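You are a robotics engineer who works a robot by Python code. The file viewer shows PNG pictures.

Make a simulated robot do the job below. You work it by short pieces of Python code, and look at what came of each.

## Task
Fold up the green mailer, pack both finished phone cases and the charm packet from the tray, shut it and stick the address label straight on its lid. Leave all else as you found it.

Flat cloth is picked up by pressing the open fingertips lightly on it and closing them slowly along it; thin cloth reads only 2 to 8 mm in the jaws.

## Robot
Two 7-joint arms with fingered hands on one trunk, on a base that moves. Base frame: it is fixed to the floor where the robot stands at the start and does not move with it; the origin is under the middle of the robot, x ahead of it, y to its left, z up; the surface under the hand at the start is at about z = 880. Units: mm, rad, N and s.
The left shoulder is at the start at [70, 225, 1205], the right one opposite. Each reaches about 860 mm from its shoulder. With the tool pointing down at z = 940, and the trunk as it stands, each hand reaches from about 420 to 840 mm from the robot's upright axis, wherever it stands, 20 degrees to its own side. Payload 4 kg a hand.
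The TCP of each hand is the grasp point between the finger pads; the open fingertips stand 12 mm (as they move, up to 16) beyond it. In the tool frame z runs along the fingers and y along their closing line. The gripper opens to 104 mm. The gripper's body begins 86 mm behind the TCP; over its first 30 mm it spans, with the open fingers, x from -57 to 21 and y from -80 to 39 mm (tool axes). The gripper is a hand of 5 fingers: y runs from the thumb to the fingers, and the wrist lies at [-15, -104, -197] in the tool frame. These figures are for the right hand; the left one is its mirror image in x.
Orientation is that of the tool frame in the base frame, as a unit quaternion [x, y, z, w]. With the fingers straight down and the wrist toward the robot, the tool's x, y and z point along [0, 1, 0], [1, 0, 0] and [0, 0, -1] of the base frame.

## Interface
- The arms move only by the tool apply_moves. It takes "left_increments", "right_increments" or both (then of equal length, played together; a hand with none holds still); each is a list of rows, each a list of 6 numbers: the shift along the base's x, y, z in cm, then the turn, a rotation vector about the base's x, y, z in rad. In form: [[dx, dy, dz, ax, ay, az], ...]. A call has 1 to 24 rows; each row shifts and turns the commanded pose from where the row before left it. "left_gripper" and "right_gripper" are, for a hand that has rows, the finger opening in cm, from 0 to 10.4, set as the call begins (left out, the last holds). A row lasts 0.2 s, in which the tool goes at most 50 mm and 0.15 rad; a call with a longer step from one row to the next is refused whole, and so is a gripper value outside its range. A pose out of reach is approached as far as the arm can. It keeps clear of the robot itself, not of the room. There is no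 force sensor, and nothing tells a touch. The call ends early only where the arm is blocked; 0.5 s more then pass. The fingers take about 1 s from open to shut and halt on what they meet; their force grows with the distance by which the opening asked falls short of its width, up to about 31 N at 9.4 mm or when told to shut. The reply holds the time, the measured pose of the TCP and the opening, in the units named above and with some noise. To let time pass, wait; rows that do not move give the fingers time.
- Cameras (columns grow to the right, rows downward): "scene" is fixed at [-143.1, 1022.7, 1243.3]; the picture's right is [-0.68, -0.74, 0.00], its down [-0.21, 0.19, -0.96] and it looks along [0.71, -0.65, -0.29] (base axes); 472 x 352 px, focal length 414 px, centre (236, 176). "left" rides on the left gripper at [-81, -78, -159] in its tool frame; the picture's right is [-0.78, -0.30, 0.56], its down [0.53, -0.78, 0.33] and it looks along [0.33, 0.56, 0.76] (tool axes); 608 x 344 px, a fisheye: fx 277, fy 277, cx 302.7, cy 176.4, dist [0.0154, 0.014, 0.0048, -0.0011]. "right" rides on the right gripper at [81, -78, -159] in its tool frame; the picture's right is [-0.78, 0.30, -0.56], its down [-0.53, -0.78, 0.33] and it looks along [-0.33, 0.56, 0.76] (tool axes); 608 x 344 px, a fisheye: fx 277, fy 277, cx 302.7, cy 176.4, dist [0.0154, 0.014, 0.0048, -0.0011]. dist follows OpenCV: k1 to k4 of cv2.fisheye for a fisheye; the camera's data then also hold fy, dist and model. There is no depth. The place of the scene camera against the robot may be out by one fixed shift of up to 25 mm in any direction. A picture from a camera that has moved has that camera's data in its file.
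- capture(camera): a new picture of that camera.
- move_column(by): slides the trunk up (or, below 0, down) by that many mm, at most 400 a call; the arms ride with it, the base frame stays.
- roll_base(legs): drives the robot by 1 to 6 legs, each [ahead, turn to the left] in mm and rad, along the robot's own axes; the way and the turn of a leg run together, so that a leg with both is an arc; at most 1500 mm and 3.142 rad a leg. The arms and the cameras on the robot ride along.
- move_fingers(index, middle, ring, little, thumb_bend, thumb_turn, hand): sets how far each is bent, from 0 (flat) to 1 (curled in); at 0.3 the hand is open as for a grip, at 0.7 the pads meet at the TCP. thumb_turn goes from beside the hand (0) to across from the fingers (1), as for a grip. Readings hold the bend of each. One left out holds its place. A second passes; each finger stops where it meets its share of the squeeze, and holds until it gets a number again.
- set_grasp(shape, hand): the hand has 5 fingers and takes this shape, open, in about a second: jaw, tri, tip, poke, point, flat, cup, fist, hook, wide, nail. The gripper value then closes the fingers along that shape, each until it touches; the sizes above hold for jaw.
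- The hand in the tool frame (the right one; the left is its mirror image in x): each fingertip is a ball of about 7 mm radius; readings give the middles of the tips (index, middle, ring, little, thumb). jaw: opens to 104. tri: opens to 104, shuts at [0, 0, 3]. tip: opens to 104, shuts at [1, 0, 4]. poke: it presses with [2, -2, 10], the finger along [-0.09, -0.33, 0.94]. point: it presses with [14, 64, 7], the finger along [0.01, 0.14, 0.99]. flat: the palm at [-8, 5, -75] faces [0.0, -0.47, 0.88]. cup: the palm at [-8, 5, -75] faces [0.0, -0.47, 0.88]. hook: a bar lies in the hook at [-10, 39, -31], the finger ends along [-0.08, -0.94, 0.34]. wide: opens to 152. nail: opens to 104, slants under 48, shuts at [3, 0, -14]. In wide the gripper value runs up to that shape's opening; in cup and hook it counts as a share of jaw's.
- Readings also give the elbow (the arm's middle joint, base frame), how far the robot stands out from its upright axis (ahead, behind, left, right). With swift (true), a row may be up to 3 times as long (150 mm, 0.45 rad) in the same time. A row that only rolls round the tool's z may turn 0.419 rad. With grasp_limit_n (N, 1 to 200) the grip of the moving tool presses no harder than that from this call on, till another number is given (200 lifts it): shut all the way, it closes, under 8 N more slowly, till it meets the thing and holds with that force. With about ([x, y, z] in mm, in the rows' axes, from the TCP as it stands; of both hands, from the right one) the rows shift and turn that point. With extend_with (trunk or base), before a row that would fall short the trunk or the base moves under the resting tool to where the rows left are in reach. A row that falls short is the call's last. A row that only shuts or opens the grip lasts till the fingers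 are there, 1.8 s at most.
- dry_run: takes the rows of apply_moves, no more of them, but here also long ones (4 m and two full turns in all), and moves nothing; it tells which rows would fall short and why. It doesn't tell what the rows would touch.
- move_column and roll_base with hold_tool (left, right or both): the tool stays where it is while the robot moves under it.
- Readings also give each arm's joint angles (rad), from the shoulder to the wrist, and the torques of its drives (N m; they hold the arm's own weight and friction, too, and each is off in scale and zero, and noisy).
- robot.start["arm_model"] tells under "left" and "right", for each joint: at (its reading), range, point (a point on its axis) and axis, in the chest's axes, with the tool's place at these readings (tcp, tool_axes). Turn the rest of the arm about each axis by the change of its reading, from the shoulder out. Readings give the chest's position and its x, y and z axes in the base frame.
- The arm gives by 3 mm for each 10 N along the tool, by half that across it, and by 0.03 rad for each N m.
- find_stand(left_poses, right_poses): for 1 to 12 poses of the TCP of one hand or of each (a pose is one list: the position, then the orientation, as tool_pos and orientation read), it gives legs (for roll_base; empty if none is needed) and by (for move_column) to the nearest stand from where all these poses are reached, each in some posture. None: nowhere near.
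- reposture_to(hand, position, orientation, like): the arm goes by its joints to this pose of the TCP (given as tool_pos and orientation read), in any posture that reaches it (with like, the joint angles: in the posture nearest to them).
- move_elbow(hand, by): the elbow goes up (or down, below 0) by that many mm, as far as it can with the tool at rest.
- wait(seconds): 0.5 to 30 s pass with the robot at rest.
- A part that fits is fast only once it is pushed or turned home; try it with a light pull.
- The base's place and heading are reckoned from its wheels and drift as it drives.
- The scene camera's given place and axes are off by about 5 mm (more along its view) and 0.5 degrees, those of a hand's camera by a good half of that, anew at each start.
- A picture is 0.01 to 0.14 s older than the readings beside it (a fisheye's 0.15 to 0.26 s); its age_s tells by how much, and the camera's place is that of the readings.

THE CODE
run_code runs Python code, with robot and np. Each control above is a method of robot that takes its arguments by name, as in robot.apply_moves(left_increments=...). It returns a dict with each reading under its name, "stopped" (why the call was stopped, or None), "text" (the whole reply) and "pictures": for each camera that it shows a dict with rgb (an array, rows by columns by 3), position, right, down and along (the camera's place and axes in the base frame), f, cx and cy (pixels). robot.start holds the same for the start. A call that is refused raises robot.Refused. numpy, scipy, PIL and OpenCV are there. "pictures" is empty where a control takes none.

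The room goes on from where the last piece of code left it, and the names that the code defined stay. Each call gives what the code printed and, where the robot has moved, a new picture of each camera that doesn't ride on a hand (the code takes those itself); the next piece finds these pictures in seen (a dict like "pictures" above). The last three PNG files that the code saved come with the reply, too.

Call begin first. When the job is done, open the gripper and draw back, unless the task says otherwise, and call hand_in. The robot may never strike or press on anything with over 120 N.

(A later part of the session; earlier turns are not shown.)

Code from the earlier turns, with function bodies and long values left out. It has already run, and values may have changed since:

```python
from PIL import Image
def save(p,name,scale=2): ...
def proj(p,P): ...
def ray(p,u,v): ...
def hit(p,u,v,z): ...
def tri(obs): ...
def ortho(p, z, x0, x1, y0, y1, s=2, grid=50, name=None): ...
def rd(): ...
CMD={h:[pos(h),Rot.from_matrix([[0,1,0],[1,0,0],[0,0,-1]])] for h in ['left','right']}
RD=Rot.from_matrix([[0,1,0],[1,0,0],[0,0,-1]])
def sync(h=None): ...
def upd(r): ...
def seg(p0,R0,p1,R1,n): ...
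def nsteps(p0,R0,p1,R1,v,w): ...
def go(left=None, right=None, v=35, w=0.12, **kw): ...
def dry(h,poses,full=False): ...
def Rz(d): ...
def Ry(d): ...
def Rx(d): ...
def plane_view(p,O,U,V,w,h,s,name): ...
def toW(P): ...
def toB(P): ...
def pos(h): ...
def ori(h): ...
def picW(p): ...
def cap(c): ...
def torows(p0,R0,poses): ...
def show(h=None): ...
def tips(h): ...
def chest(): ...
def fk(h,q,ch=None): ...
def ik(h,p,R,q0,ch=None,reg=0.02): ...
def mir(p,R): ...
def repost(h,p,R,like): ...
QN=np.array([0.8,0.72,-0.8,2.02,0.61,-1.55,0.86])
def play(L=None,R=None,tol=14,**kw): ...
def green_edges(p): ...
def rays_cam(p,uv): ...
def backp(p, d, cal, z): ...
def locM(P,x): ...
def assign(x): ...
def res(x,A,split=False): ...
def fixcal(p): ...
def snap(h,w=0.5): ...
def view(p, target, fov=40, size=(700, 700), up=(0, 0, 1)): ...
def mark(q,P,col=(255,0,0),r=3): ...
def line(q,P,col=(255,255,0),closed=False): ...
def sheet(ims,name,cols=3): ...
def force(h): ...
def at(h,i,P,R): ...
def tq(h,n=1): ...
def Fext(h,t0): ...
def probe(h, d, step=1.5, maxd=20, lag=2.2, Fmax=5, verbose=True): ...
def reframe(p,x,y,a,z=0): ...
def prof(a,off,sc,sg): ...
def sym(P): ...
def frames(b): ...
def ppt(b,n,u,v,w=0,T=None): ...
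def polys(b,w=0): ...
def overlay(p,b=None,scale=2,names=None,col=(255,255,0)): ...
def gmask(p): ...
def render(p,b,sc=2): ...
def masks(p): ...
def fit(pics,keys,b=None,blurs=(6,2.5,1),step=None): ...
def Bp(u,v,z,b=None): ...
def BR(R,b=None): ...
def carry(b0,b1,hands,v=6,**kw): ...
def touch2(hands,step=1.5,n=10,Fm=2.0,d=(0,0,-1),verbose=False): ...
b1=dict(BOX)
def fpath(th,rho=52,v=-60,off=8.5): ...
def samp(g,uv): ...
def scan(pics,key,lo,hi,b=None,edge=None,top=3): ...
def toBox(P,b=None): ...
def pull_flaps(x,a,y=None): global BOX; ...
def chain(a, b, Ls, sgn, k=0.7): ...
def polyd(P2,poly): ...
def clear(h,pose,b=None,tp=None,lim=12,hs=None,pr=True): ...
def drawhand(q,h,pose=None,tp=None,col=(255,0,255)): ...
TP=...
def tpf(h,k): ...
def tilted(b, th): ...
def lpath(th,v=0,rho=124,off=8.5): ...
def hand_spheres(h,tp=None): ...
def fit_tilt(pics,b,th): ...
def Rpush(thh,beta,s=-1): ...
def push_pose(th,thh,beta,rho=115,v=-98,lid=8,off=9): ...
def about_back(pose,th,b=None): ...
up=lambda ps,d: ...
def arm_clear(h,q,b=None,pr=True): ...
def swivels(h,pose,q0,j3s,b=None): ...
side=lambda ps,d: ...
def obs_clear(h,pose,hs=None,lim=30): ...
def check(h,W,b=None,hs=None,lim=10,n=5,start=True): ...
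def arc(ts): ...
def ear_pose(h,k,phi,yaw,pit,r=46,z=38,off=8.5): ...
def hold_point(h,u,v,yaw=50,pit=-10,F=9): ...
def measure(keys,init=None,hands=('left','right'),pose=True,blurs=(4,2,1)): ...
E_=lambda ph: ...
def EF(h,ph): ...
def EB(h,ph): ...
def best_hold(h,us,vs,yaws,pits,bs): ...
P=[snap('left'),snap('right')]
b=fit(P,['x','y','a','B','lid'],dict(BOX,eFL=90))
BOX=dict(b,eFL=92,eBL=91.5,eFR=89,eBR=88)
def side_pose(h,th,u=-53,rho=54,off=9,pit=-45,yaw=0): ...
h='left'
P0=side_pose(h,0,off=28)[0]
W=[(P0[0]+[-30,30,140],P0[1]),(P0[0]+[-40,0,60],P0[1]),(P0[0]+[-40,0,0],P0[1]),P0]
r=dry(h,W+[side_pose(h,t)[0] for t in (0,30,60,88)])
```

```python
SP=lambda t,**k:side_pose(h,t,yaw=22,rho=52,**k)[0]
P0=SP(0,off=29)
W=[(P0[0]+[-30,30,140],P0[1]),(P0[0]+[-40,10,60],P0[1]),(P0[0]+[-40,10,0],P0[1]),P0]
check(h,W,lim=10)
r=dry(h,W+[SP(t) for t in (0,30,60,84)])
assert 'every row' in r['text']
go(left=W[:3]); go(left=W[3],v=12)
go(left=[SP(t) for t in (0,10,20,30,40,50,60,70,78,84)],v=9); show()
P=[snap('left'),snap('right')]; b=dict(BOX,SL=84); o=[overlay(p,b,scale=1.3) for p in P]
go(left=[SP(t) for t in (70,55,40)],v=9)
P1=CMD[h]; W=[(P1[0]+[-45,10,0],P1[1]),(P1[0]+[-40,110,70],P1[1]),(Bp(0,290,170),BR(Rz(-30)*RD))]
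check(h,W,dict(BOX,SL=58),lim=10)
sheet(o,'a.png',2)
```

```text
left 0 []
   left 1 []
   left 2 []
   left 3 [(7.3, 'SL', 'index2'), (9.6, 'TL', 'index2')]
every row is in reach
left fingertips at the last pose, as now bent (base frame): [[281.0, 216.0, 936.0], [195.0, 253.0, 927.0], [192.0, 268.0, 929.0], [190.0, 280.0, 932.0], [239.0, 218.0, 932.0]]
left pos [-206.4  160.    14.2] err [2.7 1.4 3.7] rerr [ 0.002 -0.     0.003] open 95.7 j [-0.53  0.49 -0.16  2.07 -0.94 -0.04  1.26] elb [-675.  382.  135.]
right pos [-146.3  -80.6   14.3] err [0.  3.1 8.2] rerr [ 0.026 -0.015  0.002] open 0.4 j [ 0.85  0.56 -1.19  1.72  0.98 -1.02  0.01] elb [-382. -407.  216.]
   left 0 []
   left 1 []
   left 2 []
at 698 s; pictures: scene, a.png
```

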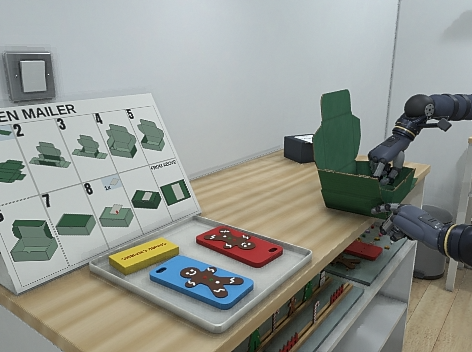

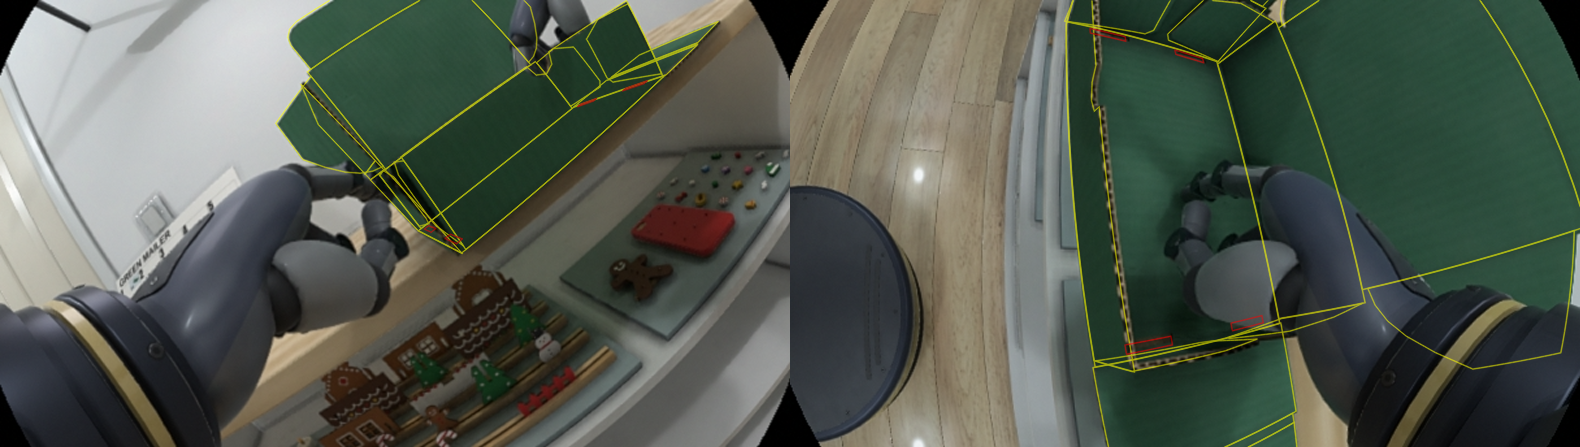

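```python
BOX['SL']=56
go(left=W[0],v=20); go(left=W[1:]); show('left')
go(right=up(CMD['right'],30),v=8); go(right=[(CMD['right'][0]+[-10,-30,80],None),at('right',0,Bp(82,-208,110),BR(Rz(0)*RD))])
P=[snap('left'),snap('right')]; BOX=fit(P,['x','y','a','SL','B'],BOX)
Rr=BR(RD); W=[at('right',0,Bp(82,-212,14),Rr)]; check('right',W)
go(right=W); touch2(('right',),Fm=2.5); go(right=up(CMD['right'],1.5))
go(right=(CMD['right'][0]+[-48,0,0],None),v=5)
go(right=(CMD['right'][0]+[8,-10,110],None))
P=[snap('left'),snap('right')]; BOX=fit(P,['x','y','a','SL','B'],dict(BOX,x=BOX['x']-12,a=BOX['a']-7),blurs=(10,5,2,1))
sheet([overlay(p,scale=1.3) for p in P],'a.png',2)
```

```text
left pos [-116.2  289.4  173.6] err [1.1 0.3 1.6] rerr [ 0.    -0.006  0.001] open 96.3 j [-0.92  1.83  0.72  1.98  1.51 -0.67  0.19] elb [-443.  530.  449.]
{'x': -122.9, 'y': 0.7, 'a': -2.8, 'SL': 54.9, 'B': 83.6} cost 679.0
   right 0 [(7.5, 'table', 'index3')]
right contact: tips [ 6.6 63.8 68.2 73.  33.2] err [-0.7  2.7  4. ] F [1.7 0.5 4. ]
{'x': -134.9, 'y': 6.6, 'a': -10.1, 'SL': 53.6, 'B': 82.9} cost 725.8
at 724 s; pictures: scene, a.png
```

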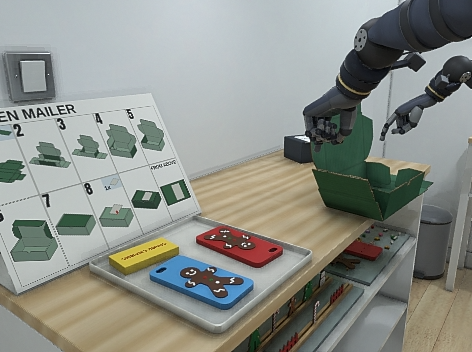

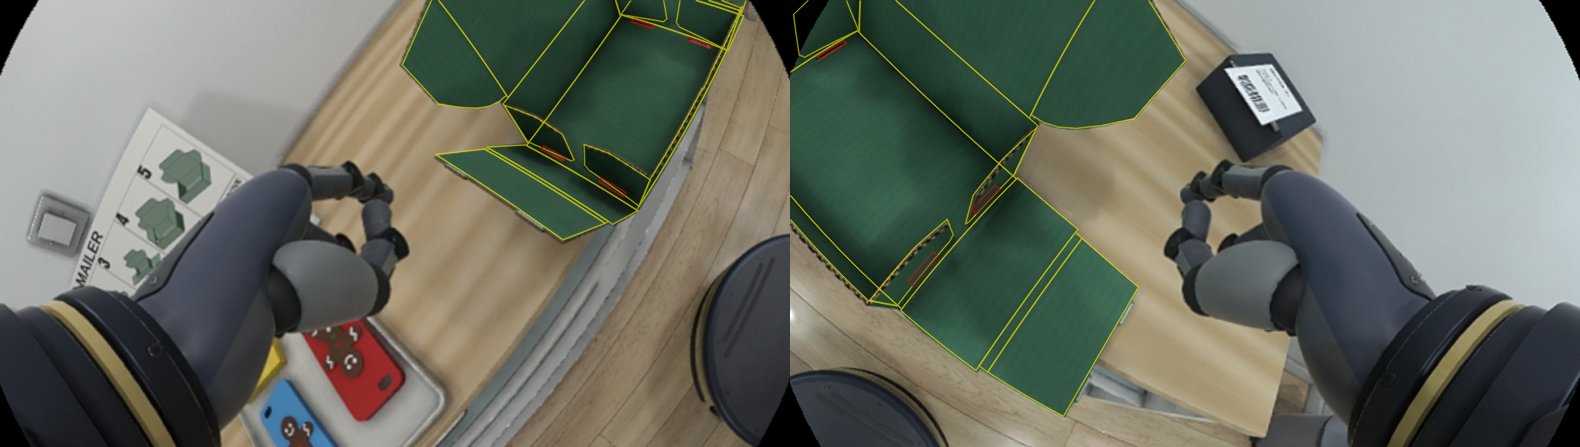

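```python
def neutral(h,p=None,R=None):
    p=np.array(p if p is not None else CMD[h][0],float); R=R if R is not None else CMD[h][1]
    q,e=ik(h,p,R,QN); print('q',q.round(2),round(e,3)); return repost(h,p,R,q)
go(left=((-110,300,260),Rz(-15)*RD)); neutral('left')
hp=best_hold('left',(8,18,28),(-10,15,40),(20,40,55),(-5,5,12),[BOX])
```

```text
q [ 0.77  1.19 -0.42  2.03  1.2  -1.44  0.42] 0.0
left pos [-112.5  300.6  260.4] err [-2.5  0.6  0.4] rerr [-0.002 -0.004 -0.   ] open 96.3 j [ 0.77  1.18 -0.41  2.03  1.2  -1.45  0.42] elb [-427.  514.  315.]
[((32.6, 'F', 'thumb1'), 28, -10, 20, 12), ((27.2, 'F', 'thumb1'), 18, -10, 40, 5), ((24.8, 'lid', 'palm'), 8, -10, 55, 5), ((24.3, 'F', 'thumb1'), 8, -10, 40, 12), ((24.2, 'F', 'thumb1'), 28, -10, 20, 5)]
at 729 s; pictures: scene
```

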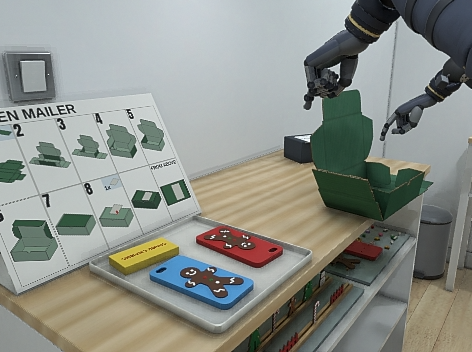

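```python
def hold_point(h,u,v,yaw=50,pit=-10,F=9,zhi=170):
    s=1 if h=='left' else -1; R=BR(Rz(-s*yaw)*Ry(pit)*RD); t=tpf(h,'point')[0]
    W=[at(h,t,Bp(u-25,v+s*10,zhi),R),at(h,t,Bp(u,v,60),R),at(h,t,Bp(u,v,17),R)]
    check(h,W,lim=6); r=robot.dry_run(**{h+'_increments':torows(*CMD[h],W)}); assert 'every row' in r['text'],r['text']
    go(**{h:W[:2]}); go(**{h:W[2]},v=15); touch2((h,),step=2,Fm=F)
hold_point('left',18,-10,yaw=40,pit=6,F=8)
h='right'
SP=lambda t,**k:side_pose(h,t,yaw=25,rho=52,u=-50,**k)[0]
P0=SP(0,off=31); du=Rz(BOX['a']).apply([-45,-10,0])
W=[(P0[0]+du+[10,-30,140],P0[1]),(P0[0]+du+[0,0,60],P0[1]),(P0[0]+du,P0[1]),P0]
check(h,W,lim=10)
r=dry(h,W+[SP(t) for t in (0,30,60,84)])
assert 'every row' in r['text']
go(right=W[:3]); go(right=W[3],v=12)
go(right=[SP(t) for t in (0,10,20,30,40,50,60,70,78,84)],v=9); show()
go(right=[SP(t) for t in (70,55,40)],v=9)
P1=CMD[h]; BOX['SR']=55; W=[(P1[0]+du,P1[1]),(P1[0]+[-40,-110,70],P1[1]),(Bp(0,-290,190),BR(Rz(25)*RD))]
check(h,W,lim=10); go(right=W[0],v=20); go(right=W[1:]); show('right')
P=[snap('left'),snap('right')]; BOX=fit(P[1:],['x','y','a','SR','B'],BOX)
sheet([overlay(p,scale=1.3) for p in P],'a.png',2)
```

```text
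left 0 []
   left 1 []
   left 2 []
left contact: tips [ 9.6 72.1 77.2 81.7 39.5] err [-0.   0.4  4.1] F [0.2 0.3 8.3]
   right 0 []
   right 1 []
   right 2 []
   right 3 [(8.0, 'SR', 'index2')]
every row is in reach
right fingertips at the last pose, as now bent (base frame): [[311.0, -22.0, 934.0], [245.0, -88.0, 926.0], [249.0, -103.0, 928.0], [252.0, -115.0, 931.0], [273.0, -39.0, 930.0]]
left pos [-146.1   48.7   15.7] err [ 1.9 -1.   4.5] rerr [-0.018 -0.013  0.002] open 96.1 j [ 0.63  0.6  -0.94  1.84  0.78 -1.17  0.15] elb [-366.  379.  185.]
right pos [-245.1 -136.5   11.3] err [ 0.3 -1.3  0.8] rerr [-0.     0.002 -0.002] open 96.0 j [ 0.04  0.83 -1.12  2.08 -1.24 -0.82  1.78] elb [-594. -461.  169.]
   right 0 []
   right 1 []
   right 2 []
right pos [-184.7 -278.9  196.4] err [1.2 0.  4.4] rerr [-0.003  0.     0.002] open 0.2 j [ 0.86  1.16 -0.8   2.21  1.06 -1.27  0.59] elb [-495. -534.  322.]
{'x': -133.5, 'y': 5.9, 'a': -10.1, 'SR': 49.7, 'B': 82.7} cost 111.0
at 757 s; pictures: scene, a.png
```

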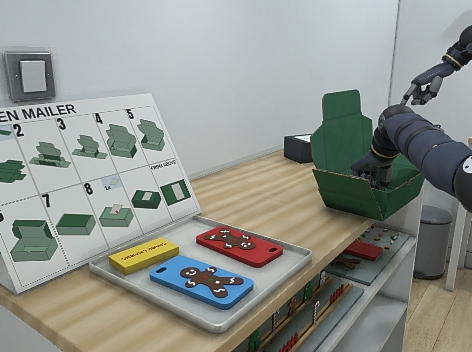

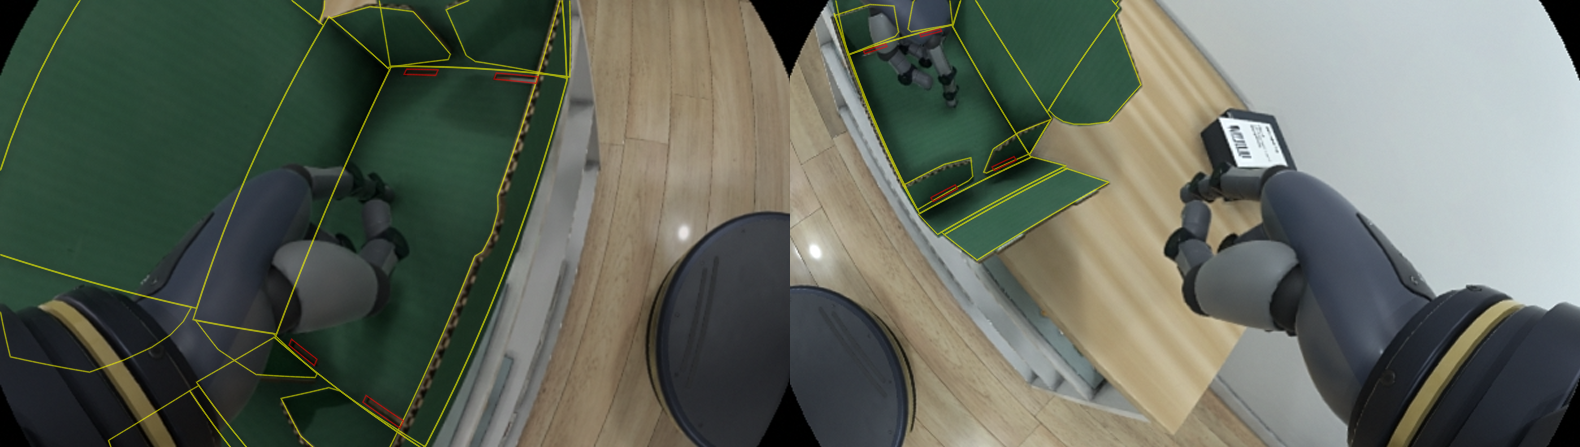

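```python
go(left=up(CMD['left'],30),v=8); go(left=(CMD['left'][0]+[-10,0,110],None))
Rl=BR(Rz(-12)*Ry(-10)*RD); Rr=BR(Rz(12)*Ry(-10)*RD)
WL=[at('left',0,Bp(-110,85,150),Rl),at('left',0,Bp(-98,85,16),Rl)]; WR_=[at('right',0,Bp(-110,-85,150),Rr),at('right',0,Bp(-98,-85,16),Rr)]
check('left',WL); check('right',WR_); r=dry('left',WL); r2=dry('right',WR_)
assert 'every row' in r['text'] and 'every row' in r2['text']
go(left=WL,right=WR_); show()
go(left=at('left',0,Bp(-79,85,16),Rl),right=at('right',0,Bp(-79,-85,16),Rr),v=5)
b1=dict(BOX,x=-60,y=5,a=-4)
carry(BOX,b1,('left','right'),v=7); BOX=b1
go(left=(CMD['left'][0]+[-20,0,0],None),right=(CMD['right'][0]+[-20,0,0],None),v=10)
go(left=[(CMD['left'][0]+[-10,0,170],None),(Bp(-10,240,210),BR(Rz(-10)*RD))],right=[(CMD['right'][0]+[-10,0,170],None),(Bp(-10,-240,210),BR(Rz(10)*RD))])
P=[snap('left'),snap('right')]; BOX=fit(P,['x','y','a','SL','SR','B'],BOX,blurs=(10,5,2,1)); BOX['F']=scan(P,'F',70,110)
sheet([overlay(p,scale=1.3) for p in P],'a.png',2)
```

```text
left 0 []
   left 1 []
   right 0 []
   right 1 []
left hand would fall short: row 1, 2 (row 1: joint 4 at its end (1 is at the shoulder); short by 54.0 mm and 0.192 rad; another posture of the arm reaches the last pose; with extend_with the robot looks for a place from which the rows are in reach)
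left fingertips at the last pose, as now bent (base frame): [[246.0, 184.0, 897.0], [171.0, 217.0, 941.0], [170.0, 232.0, 945.0], [170.0, 244.0, 950.0], [210.0, 184.0, 918.0]]
right hand would fall short: row 1, 2 (row 1: joint 4 at its end (1 is at the shoulder); short by 138.0 mm and 0.157 rad; another posture of the arm reaches the last pose; with extend_with the robot looks for a place from which the rows are in reach)
right fingertips at the last pose, as now bent (base frame): [[262.0, 16.0, 897.0], [194.0, -30.0, 942.0], [195.0, -46.0, 946.0], [197.0, -58.0, 951.0], [225.0, 9.0, 917.0]]
Traceback (most recent call last):
  File "code69", line 6, in <module>
    assert 'every row' in r['text'] and 'every row' in r2['text']
           ^^^^^^^^^^^^^^^^^^^^^^^^^^^^^^^^^^^^^^^^^^^^^^^^^^^^^^
AssertionError
at 760 s; pictures: scene
```

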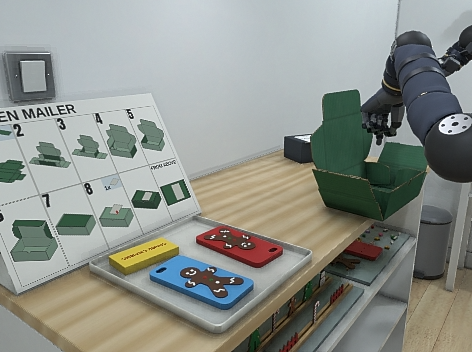

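```python
Rl=BR(Rz(-15)*Ry(-3)*RD); Rr=BR(Rz(25)*Ry(-3)*RD)
WL=[at('left',0,Bp(-30,60,105),Rl),at('left',0,Bp(-96,80,88),Rl),at('left',0,Bp(-98,80,16),Rl)]
WR_=[at('right',0,Bp(-40,-80,120),Rr),at('right',0,Bp(-96,-80,88),Rr),at('right',0,Bp(-98,-80,16),Rr)]
WR0=[at('right',0,Bp(-20,-150,190),Rr)]
check('left',WL); check('right',WR0+WR_); r=dry('left',WL); r2=dry('right',WR0+WR_)
```

```text
left 0 []
   left 1 []
   left 2 []
   right 0 []
   right 1 []
   right 2 []
   right 3 []
left hand would fall short: row 2 (row 2: joint 4 at its end (1 is at the shoulder); short by 4.0 mm and 0.0 rad; another posture of the arm reaches the last pose; with extend_with the robot looks for a place from which the rows are in reach)
left fingertips at the last pose, as now bent (base frame): [[246.0, 179.0, 897.0], [179.0, 215.0, 950.0], [180.0, 230.0, 955.0], [181.0, 242.0, 960.0], [214.0, 181.0, 922.0]]
every row is in reach
right fingertips at the last pose, as now bent (base frame): [[261.0, 21.0, 897.0], [210.0, -36.0, 952.0], [216.0, -51.0, 955.0], [221.0, -62.0, 960.0], [230.0, 7.0, 921.0]]
at 760 s; pictures: scene
```

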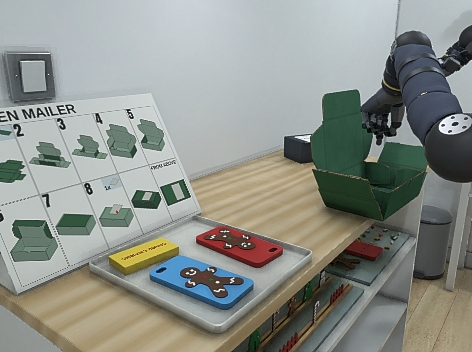

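```python
Rl=BR(Rz(-28)*Ry(0)*RD)
WL=[at('left',0,Bp(-30,50,105),Rl),at('left',0,Bp(-94,70,86),Rl),at('left',0,Bp(-96,70,16),Rl)]
check('left',WL); r=dry('left',WL); assert 'every row' in r['text']
go(left=WL); go(right=WR0+WR_); show()
go(left=at('left',0,Bp(-79,70,16),Rl),right=at('right',0,Bp(-79,-80,16),Rr),v=5)
b1=dict(BOX,x=-60,y=5,a=-4)
carry(BOX,b1,('left','right'),v=7); BOX=b1
go(left=(CMD['left'][0]+[-20,0,0],None),right=(CMD['right'][0]+[-20,0,0],None),v=10)
go(left=[(CMD['left'][0]+[0,0,150],None),(Bp(-10,240,210),BR(Rz(-10)*RD))],right=[(CMD['right'][0]+[0,0,150],None),(Bp(-10,-240,210),BR(Rz(10)*RD))])
P=[snap('left'),snap('right')]; BOX=fit(P,['x','y','a','SL','SR','B'],BOX,blurs=(10,5,2,1)); BOX['F']=scan(P,'F',70,110)
sheet([overlay(p,scale=1.3) for p in P],'a.png',2)
```

```text
left 0 []
   left 1 []
   left 2 [(9.0, 'F', 'index3')]
every row is in reach
left fingertips at the last pose, as now bent (base frame): [[249.0, 169.0, 897.0], [195.0, 218.0, 954.0], [199.0, 233.0, 959.0], [203.0, 244.0, 964.0], [219.0, 178.0, 924.0]]
left pos [-255.1  140.1   18.3] err [ 0.7 -1.1 -0.1] rerr [-0.001 -0.003 -0.002] open 96.0 j [ 0.22  1.02 -0.81  2.31  0.5  -1.    0.53] elb [-482.  487.  228.]
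right pos [-297.8  -84.5   17.6] err [3.1 0.5 3.2] rerr [-0.002 -0.    -0.001] open 0.2 j [ 0.55  0.68 -1.39  2.33  0.03 -1.43  1.16] elb [-463. -430.  181.]
{'x': -57.2, 'y': -4.1, 'a': -3.0, 'SL': 51.5, 'SR': 47.3, 'B': 82.8} cost 605.5
F per view [(82.0, 0.7), (82.5, 0.78)] joint 82.5
at 775 s; pictures: scene, a.png
```

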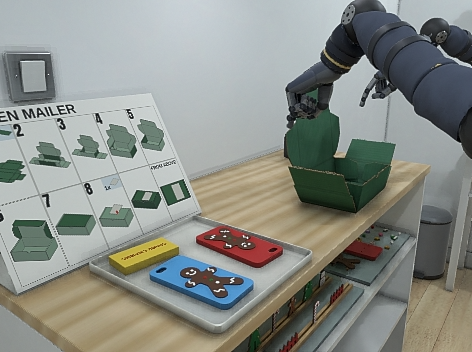

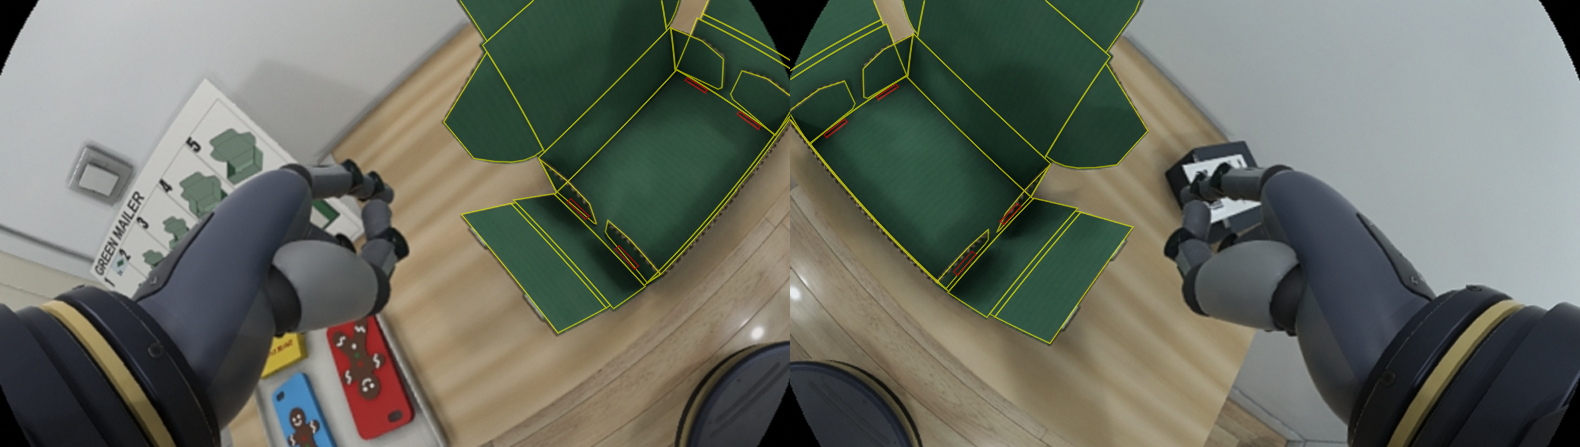

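```python
hp=best_hold('right',(5,15,25),(-50,-35,-20),(25,40,55),(-8,0,8),[BOX])
upd(robot.set_grasp(shape='jaw',hand='left'))
def jawtips(h,w):
    f=np.clip(w/104,0,1); T=np.array(TP['jaw'])*f+(np.array(TP['shut'])+np.array([[0,4,0]]*4+[[0,-3.5,0]]))*(1-f)
    return T*([-1,1,1] if h=='left' else 1)
def roll_pose(h,S,psi,pit,w=104,rho=46,off=8.5,u=-10):
    s=1 if h=='left' else -1; n='L' if s>0 else 'R'; b=dict(BOX); T=min(0.75*psi,90)
    b.update({'S'+n:S,'T'+n:T,'I'+n:psi-T})
    P=ppt(b,'I'+n,u,s*(188.7+rho),-off)
    return at(h,jawtips(h,w)[1],P,BR(Rz(-s*90)*Ry(pit)*RD)),b
h='left'
ROLL=[(52,0,-28),(65,0,-24),(78,0,-18),(90,0,-12),(90,20,-10),(90,40,-8),(90,60,-5),(90,80,-2),(90,100,0)]
for S,psi,pit in ROLL:
    ps,b_=roll_pose(h,S,psi,pit); print(S,psi,toBox(ps[0]).round(),obs_clear(h,ps),end=''); clear(h,ps,b_,lim=4)
P0=roll_pose(h,52,0,-28,off=24)[0]
W=[(P0[0]+[0,45,110],P0[1]),(P0[0]+[0,40,0],P0[1]),P0]; check(h,W)
dry(h,W+[roll_pose(h,*a)[0] for a in ROLL])
```

```text
[((11.5, 'eFR', 'little2'), 25, -20, 25, 8), ((9.9, 'eFR', 'little2'), 15, -20, 25, 8), ((8.7, 'eBR', 'little2'), 15, -20, 40, 8), ((7.3, 'F', 'thumb1'), 5, -20, 25, 8), ((6.8, 'eBR', 'little2'), 25, -20, 40, 8)]
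52 0 [-21. 249.  68.] []   left [(-0.7, 'IL', 'middle2'), (-0.7, 'IL', 'middle3'), (1.0, 'IL', 'ring2'), (1.0, 'IL', 'ring3'), (2.9, 'IL', 'index3'), (3.5, 'IL', 'index2')]
65 0 [-21. 228.  88.] []   left [(2.1, 'IL', 'middle2'), (2.1, 'IL', 'middle3'), (3.2, 'IL', 'index3')]
78 0 [-21. 205. 105.] []   left [(3.4, 'IL', 'index3')]
90 0 [-21. 181. 115.] []   left [(3.5, 'IL', 'index3')]
90 20 [-21. 163. 117.] []   left [(3.7, 'IL', 'index3')]
90 40 [-21. 146. 113.] []   left [(3.6, 'IL', 'index3')]
90 60 [-21. 132. 105.] []   left [(3.2, 'IL', 'index3')]
90 80 [-21. 122.  92.] []   left [(1.7, 'IL', 'middle3'), (2.6, 'IL', 'index3')]
90 100 [-21. 119.  76.] []   left [(-1.2, 'IL', 'middle3'), (1.7, 'IL', 'index3'), (3.8, 'IL', 'ring3')]
   left 0 []
   left 1 [(14, 'tray', 'thumb3')]
   left 2 []
every row is in reach
left fingertips at the last pose, as now bent (base frame): [[387.0, 173.0, 954.0], [403.0, 178.0, 952.0], [421.0, 179.0, 957.0], [434.0, 187.0, 975.0], [368.0, 288.0, 955.0]]
at 776 s; pictures: scene
```

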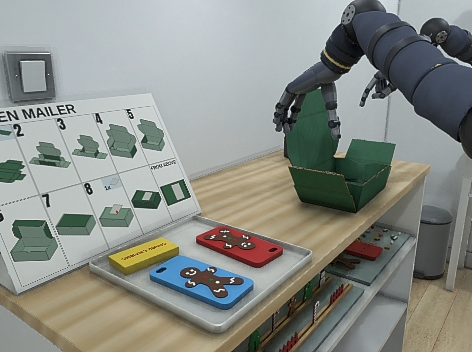

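```python
hold_point('right',20,-18,yaw=28,pit=8,F=9)
print(rd()['left_fingertips'],rd()['left_opening'])
W=[(P0[0]+[0,18,120],P0[1]),(P0[0]+[0,18,0],P0[1]),P0]; check(h,W)
go(left=W[0]); go(left=W[1:],v=15)
go(left=[roll_pose(h,*a)[0] for a in ROLL[:5]],v=9)
P=[snap('left'),snap('right'),snap('scene')]; b=roll_pose(h,*ROLL[4])[1]; o=[overlay(p,b,scale=1.3) for p in P[:2]]; o2=[overlay(view(P[2],Bp(0,60,70),18,(790,500)),b,scale=1)]
go(left=[roll_pose(h,*a)[0] for a in ROLL[5:8]],v=8); show()
P=[snap('left'),snap('right'),snap('scene')]; b=roll_pose(h,*ROLL[7])[1]; o+=[overlay(p,b,scale=1.3) for p in P[:2]]; o2+=[overlay(view(P[2],Bp(0,60,70),18,(790,500)),b,scale=1)]
sheet(o+o2,'a.png',2)
```

```text
right 0 []
   right 1 []
   right 2 []
right contact: tips [10.  75.8 80.4 85.1 41.1] err [ 1.2 -1.2 10.2] F [ 0.1 -0.3 10.7]
[[-5.9, 58.1, 3.5], [10.7, 58.6, 4.1], [27.5, 58.6, -0.3], [42.9, 57.6, -19.0], [0.5, -60.4, 2.4]] 101.1
   left 0 []
   left 1 []
   left 2 [(7.6, 'IL', 'middle2')]
left pos [-71.6 118.6  92.9] err [ 0.4 -0.7 -1.2] rerr [ 0.002 -0.003 -0.002] open 103.7 j [ 0.83  0.57 -0.68  1.38  1.47 -1.48 -1.06] elb [-323.  369.  225.]
right pos [-86.3 -61.6  17.6] err [ 1.8 -0.1 10.3] rerr [ 0.017 -0.028  0.002] open 0.0 j [ 0.95  0.39 -1.26  1.53  0.71 -1.13  0.59] elb [-342. -358.  227.]
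at 806 s; pictures: scene, a.png
```

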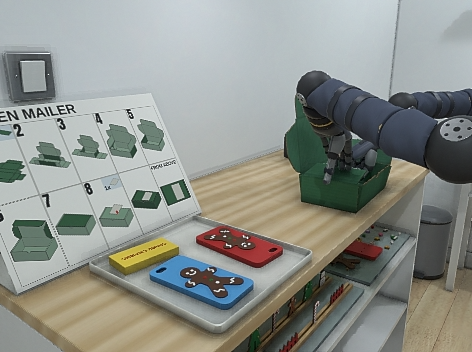

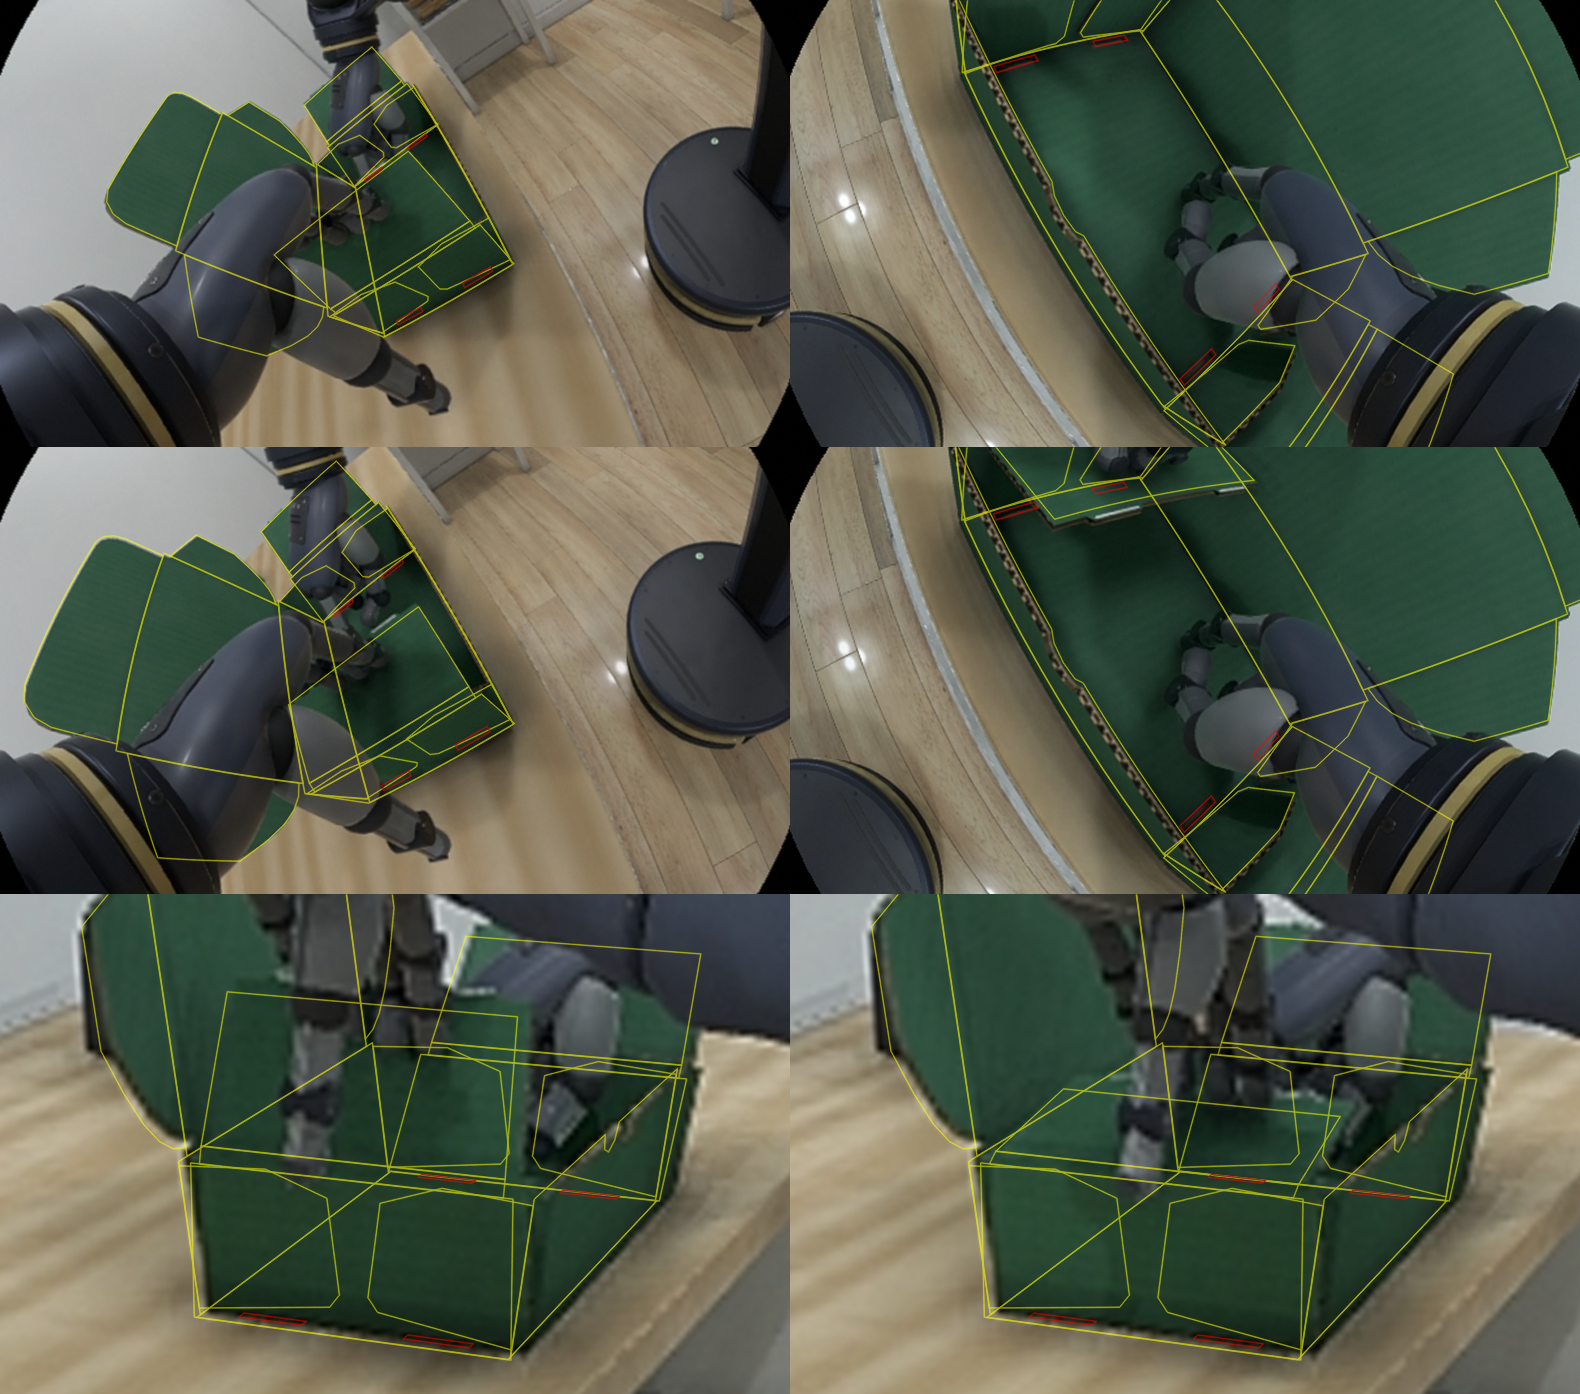

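```python
def roll_step(h,psi,wmax=104,rho=46,vt=125,off=8.5,v=8):
    s=1 if h=='left' else -1
    ps,b=roll_pose(h,90,psi,0,rho=rho,off=off); vf=s*toBox(ps[0]+ps[1].apply(jawtips(h,104)[1]))[1]
    w=max(vt-vf-14,0) if wmax is None else wmax
    ps,b=roll_pose(h,90,psi,0,w=w,rho=rho,off=off); return ps,b,w
go(left=roll_step(h,100)[0],v=8)
for psi,w in ((108,90),(115,78),(122,66),(130,56),(138,None),(146,None),(154,None)):
    ps,b,w=roll_step(h,psi,w); go(left=ps,v=6,left_gripper=w/10); upd(robot.wait(seconds=0.5))
    print(psi,round(w),rd()['left_opening'],toBox(tips(h))[[1,4]].round().tolist(),(pos(h)-CMD[h][0]).round(1))
P=[snap('left'),snap('right')]; b2=fit(P[:1],['x','y','a'],b,blurs=(2,1)); o=[overlay(p,b,scale=1.3) for p in P]
o+=[overlay(view(P[0],Bp(-20,100,40),50,(790,447),up=(0,-1,0)),b,scale=1,names=[]),overlay(view(P[1],Bp(0,85,10),50,(790,447)),b,scale=1,names=[])]
sheet(o,'a.png',2)
```

```text
108 90 89.5 [[-10.0, 61.0, 64.0], [-21.0, 165.0, 65.0]] [ 0.4  1.6 -1.1]
115 78 78.3 [[-9.0, 60.0, 57.0], [-20.0, 154.0, 58.0]] [ 0.7  0.2 -1.1]
122 66 68.6 [[-9.0, 61.0, 52.0], [-19.0, 145.0, 53.0]] [ 1.1  0.2 -1. ]
130 56 56.6 [[-10.0, 62.0, 48.0], [-20.0, 135.0, 48.0]] [-0.1 -1.8  1.3]
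138 42 41.9 [[-7.0, 67.0, 39.0], [-18.0, 123.0, 40.0]] [ 1.5  1.3 -1.6]
146 37 38.3 [[-7.0, 72.0, 37.0], [-18.0, 124.0, 37.0]] [1.7 1.3 1.1]
154 33 31.4 [[-7.0, 78.0, 32.0], [-18.0, 122.0, 34.0]] [1.8 1.3 1.1]
{'x': -58.7, 'y': -4.1, 'a': -4.1} cost 1861.1
at 819 s; pictures: scene, a.png
```

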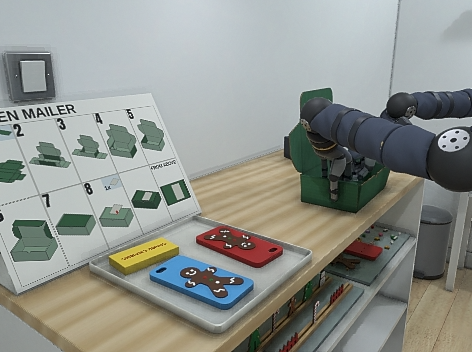

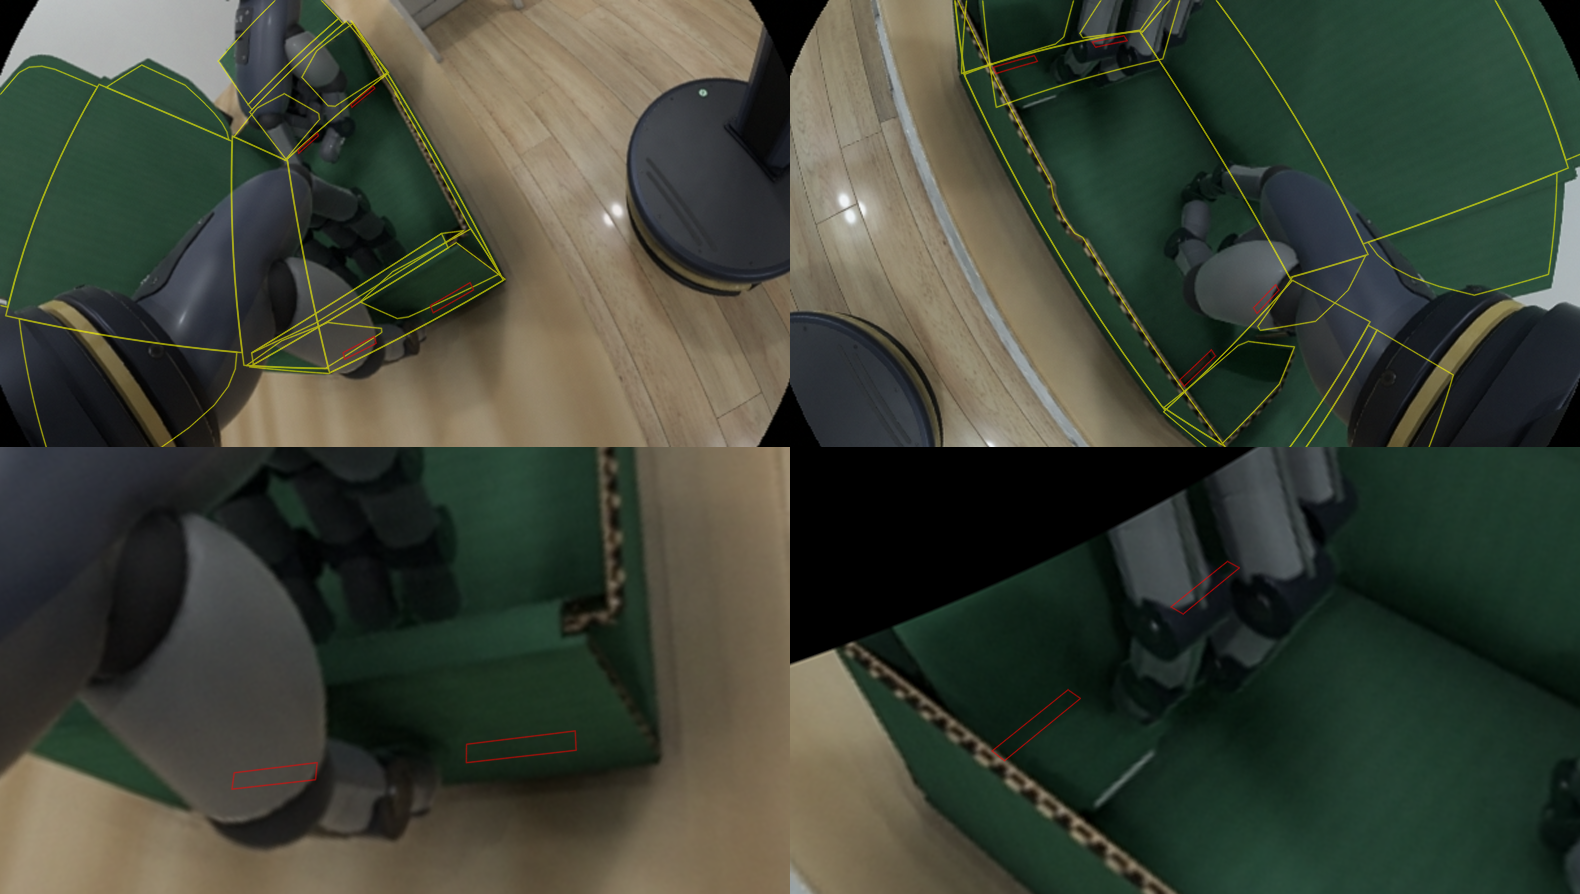

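```python
BOX.update(F=88,B=87)
for psi in (161,168,174):
    ps,b,w=roll_step(h,psi,None,vt=123); go(left=ps,v=5,left_gripper=w/10); upd(robot.wait(seconds=0.5))
    print(psi,round(w),rd()['left_opening'],toBox(tips(h))[[0,1,4]].round().tolist(),(pos(h)-CMD[h][0]).round(1))
o=[overlay(view(snap('right'),Bp(0,95,10),40,(790,447)),b,scale=1,names=[])]
p=toBox(CMD[h][0]); go(left=(Bp(p[0],110,25),None),v=5,left_gripper=1.0); upd(robot.wait(seconds=0.5))
print(rd()['left_opening'],toBox(tips(h))[[0,1,4]].round().tolist(),(pos(h)-CMD[h][0]).round(1))
play(L=[tuple(CMD[h])],left_gripper=0,grasp_limit_n=15); upd(robot.wait(seconds=0.5))
print(rd()['left_opening'],toBox(tips(h))[[0,1,4]].round().tolist(),(pos(h)-CMD[h][0]).round(1))
o+=[overlay(view(snap('right'),Bp(0,95,10),40,(790,447)),b,scale=1,names=[])]
sheet(o,'a.png',2)
```

```text
161 26 25.6 [[-24.0, 85.0, 29.0], [-9.0, 83.0, 29.0], [-19.0, 120.0, 30.0]] [0.9 1.6 0.2]
168 21 22.6 [[-25.0, 88.0, 26.0], [-9.0, 87.0, 27.0], [-19.0, 120.0, 27.0]] [0.5 1.5 0.2]
174 16 19.7 [[-25.0, 91.0, 26.0], [-7.0, 91.0, 28.0], [-19.0, 120.0, 28.0]] [0.4 0.4 2.2]
15.0 [[-26.0, 98.0, 24.0], [-8.0, 98.0, 25.0], [-20.0, 118.0, 27.0]] [0.6 1.  2.1]
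13.0 [[-25.0, 99.0, 24.0], [-8.0, 98.0, 25.0], [-20.0, 118.0, 27.0]] [0.7 0.7 2.2]
at 826 s; pictures: scene, a.png
```

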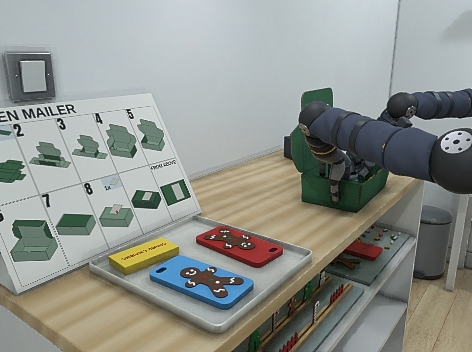

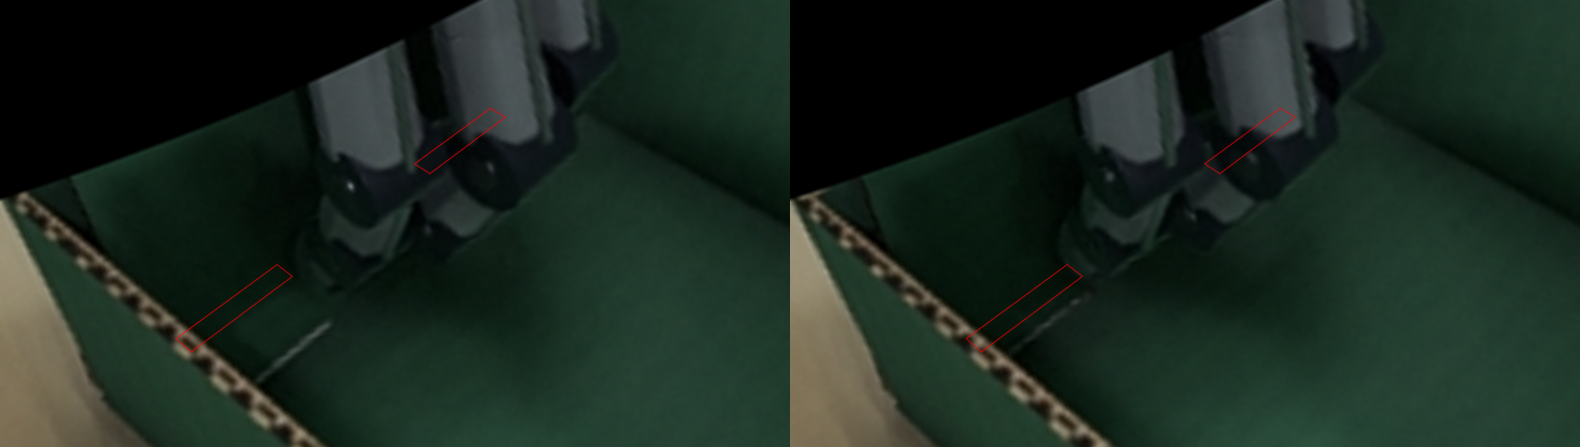

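```python
play(L=[tuple(CMD[h])]*2,left_gripper=0,grasp_limit_n=25); upd(robot.wait(seconds=0.5))
print(rd()['left_opening'],toBox(tips(h))[[0,1,4]].round(1).tolist())
o=[view(snap('right'),Bp(-20,100,10),30,(790,447))]
play(L=[tuple(CMD[h])],left_gripper=2.2); go(left=(CMD[h][0]+Rz(BOX['a']).apply([0,-12,0]),None),left_gripper=5.0); upd(robot.wait(seconds=0.5))
o+=[view(snap('right'),Bp(-20,100,10),30,(790,447))]
for q in o: q['rgb']=np.clip(q['rgb'].astype(float)*1.8,0,255).astype(np.uint8)
sheet(o,'a.png',2)
```

```text
11.3 [[-24.6, 98.5, 24.3], [-9.2, 98.7, 25.0], [-19.7, 117.7, 26.3]]
at 832 s; pictures: scene, a.png
```

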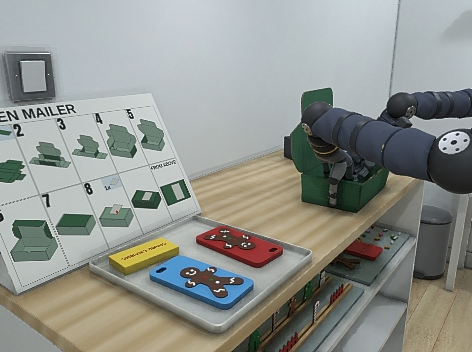

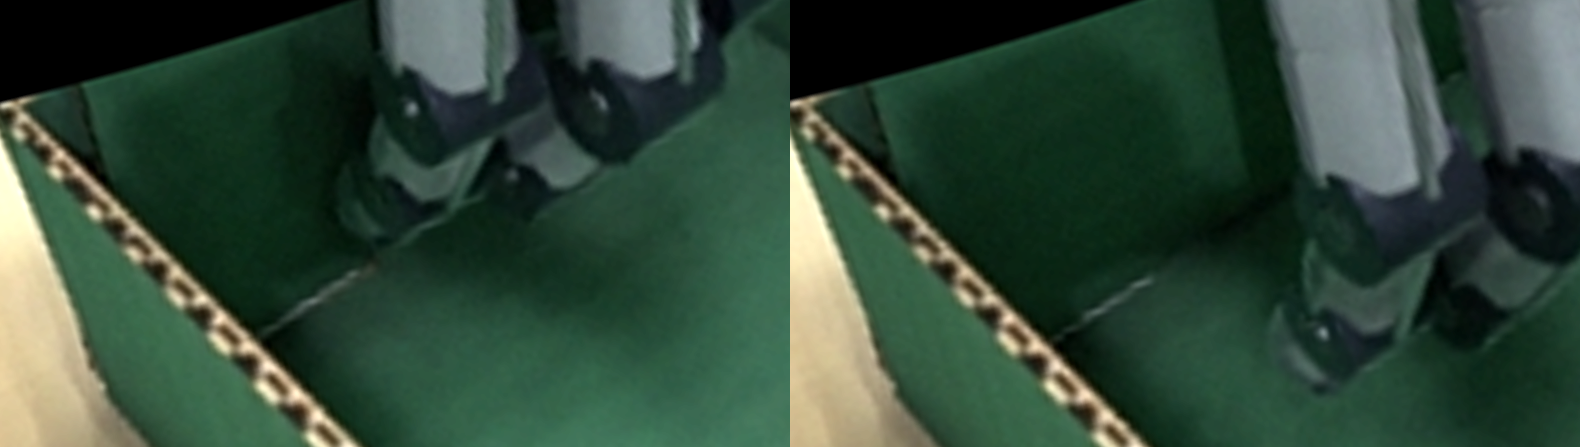

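```python
BOX.update(SL=90,TL=90,IL=90,eFL=90,eBL=90)
go(left=up(CMD['left'],95),v=15); go(left=(Bp(-10,230,210),BR(Rz(-10)*RD)),grasp_limit_n=200)
go(right=up(CMD['right'],35),v=8); go(right=[(CMD['right'][0]+[-15,0,130],None),(Bp(-10,-240,210),BR(Rz(10)*RD))])
upd(robot.set_grasp(shape='point',hand='left')); upd(robot.set_grasp(shape='jaw',hand='right'))
P=[snap('left'),snap('right')]; BOX=fit(P,['x','y','a','SR','B','lid'],BOX); BOX['F']=scan(P,'F',70,110)
for k in ('eFR','eBR'): scan(P,k,70,110)
sheet([overlay(view(P[0],Bp(0,20,30),65,(800,700),up=(1,0,0)),scale=1),overlay(view(P[1],Bp(0,-20,30),65,(800,700),up=(1,0,0)),scale=1)],'a.png',2)
hp=best_hold('left',(5,15,25),(35,20,5),(25,40,55),(-8,0,8),[BOX])
```

```text
{'x': -56.1, 'y': -6.2, 'a': -2.8, 'SR': 46.6, 'B': 86.9, 'lid': -1.2} cost 412.1
F per view [(84.5, 0.57), (83.5, 0.6)] joint 83.5
eFR per view [(87.0, 0.49), (84.5, 0.4)] joint 85.0
eBR per view [(84.0, 0.47), (85.0, 0.58)] joint 85.0
[((18.5, 'IL', 'little2'), 25, 5, 25, 8), ((16.1, 'F', 'thumb1'), 15, 5, 25, 8), ((15.1, 'IL', 'little2'), 25, 5, 25, 0), ((12.2, 'IL', 'little2'), 25, 5, 40, 8), ((12.2, 'IL', 'little2'), 15, 5, 40, 8)]
at 844 s; pictures: scene, a.png
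```

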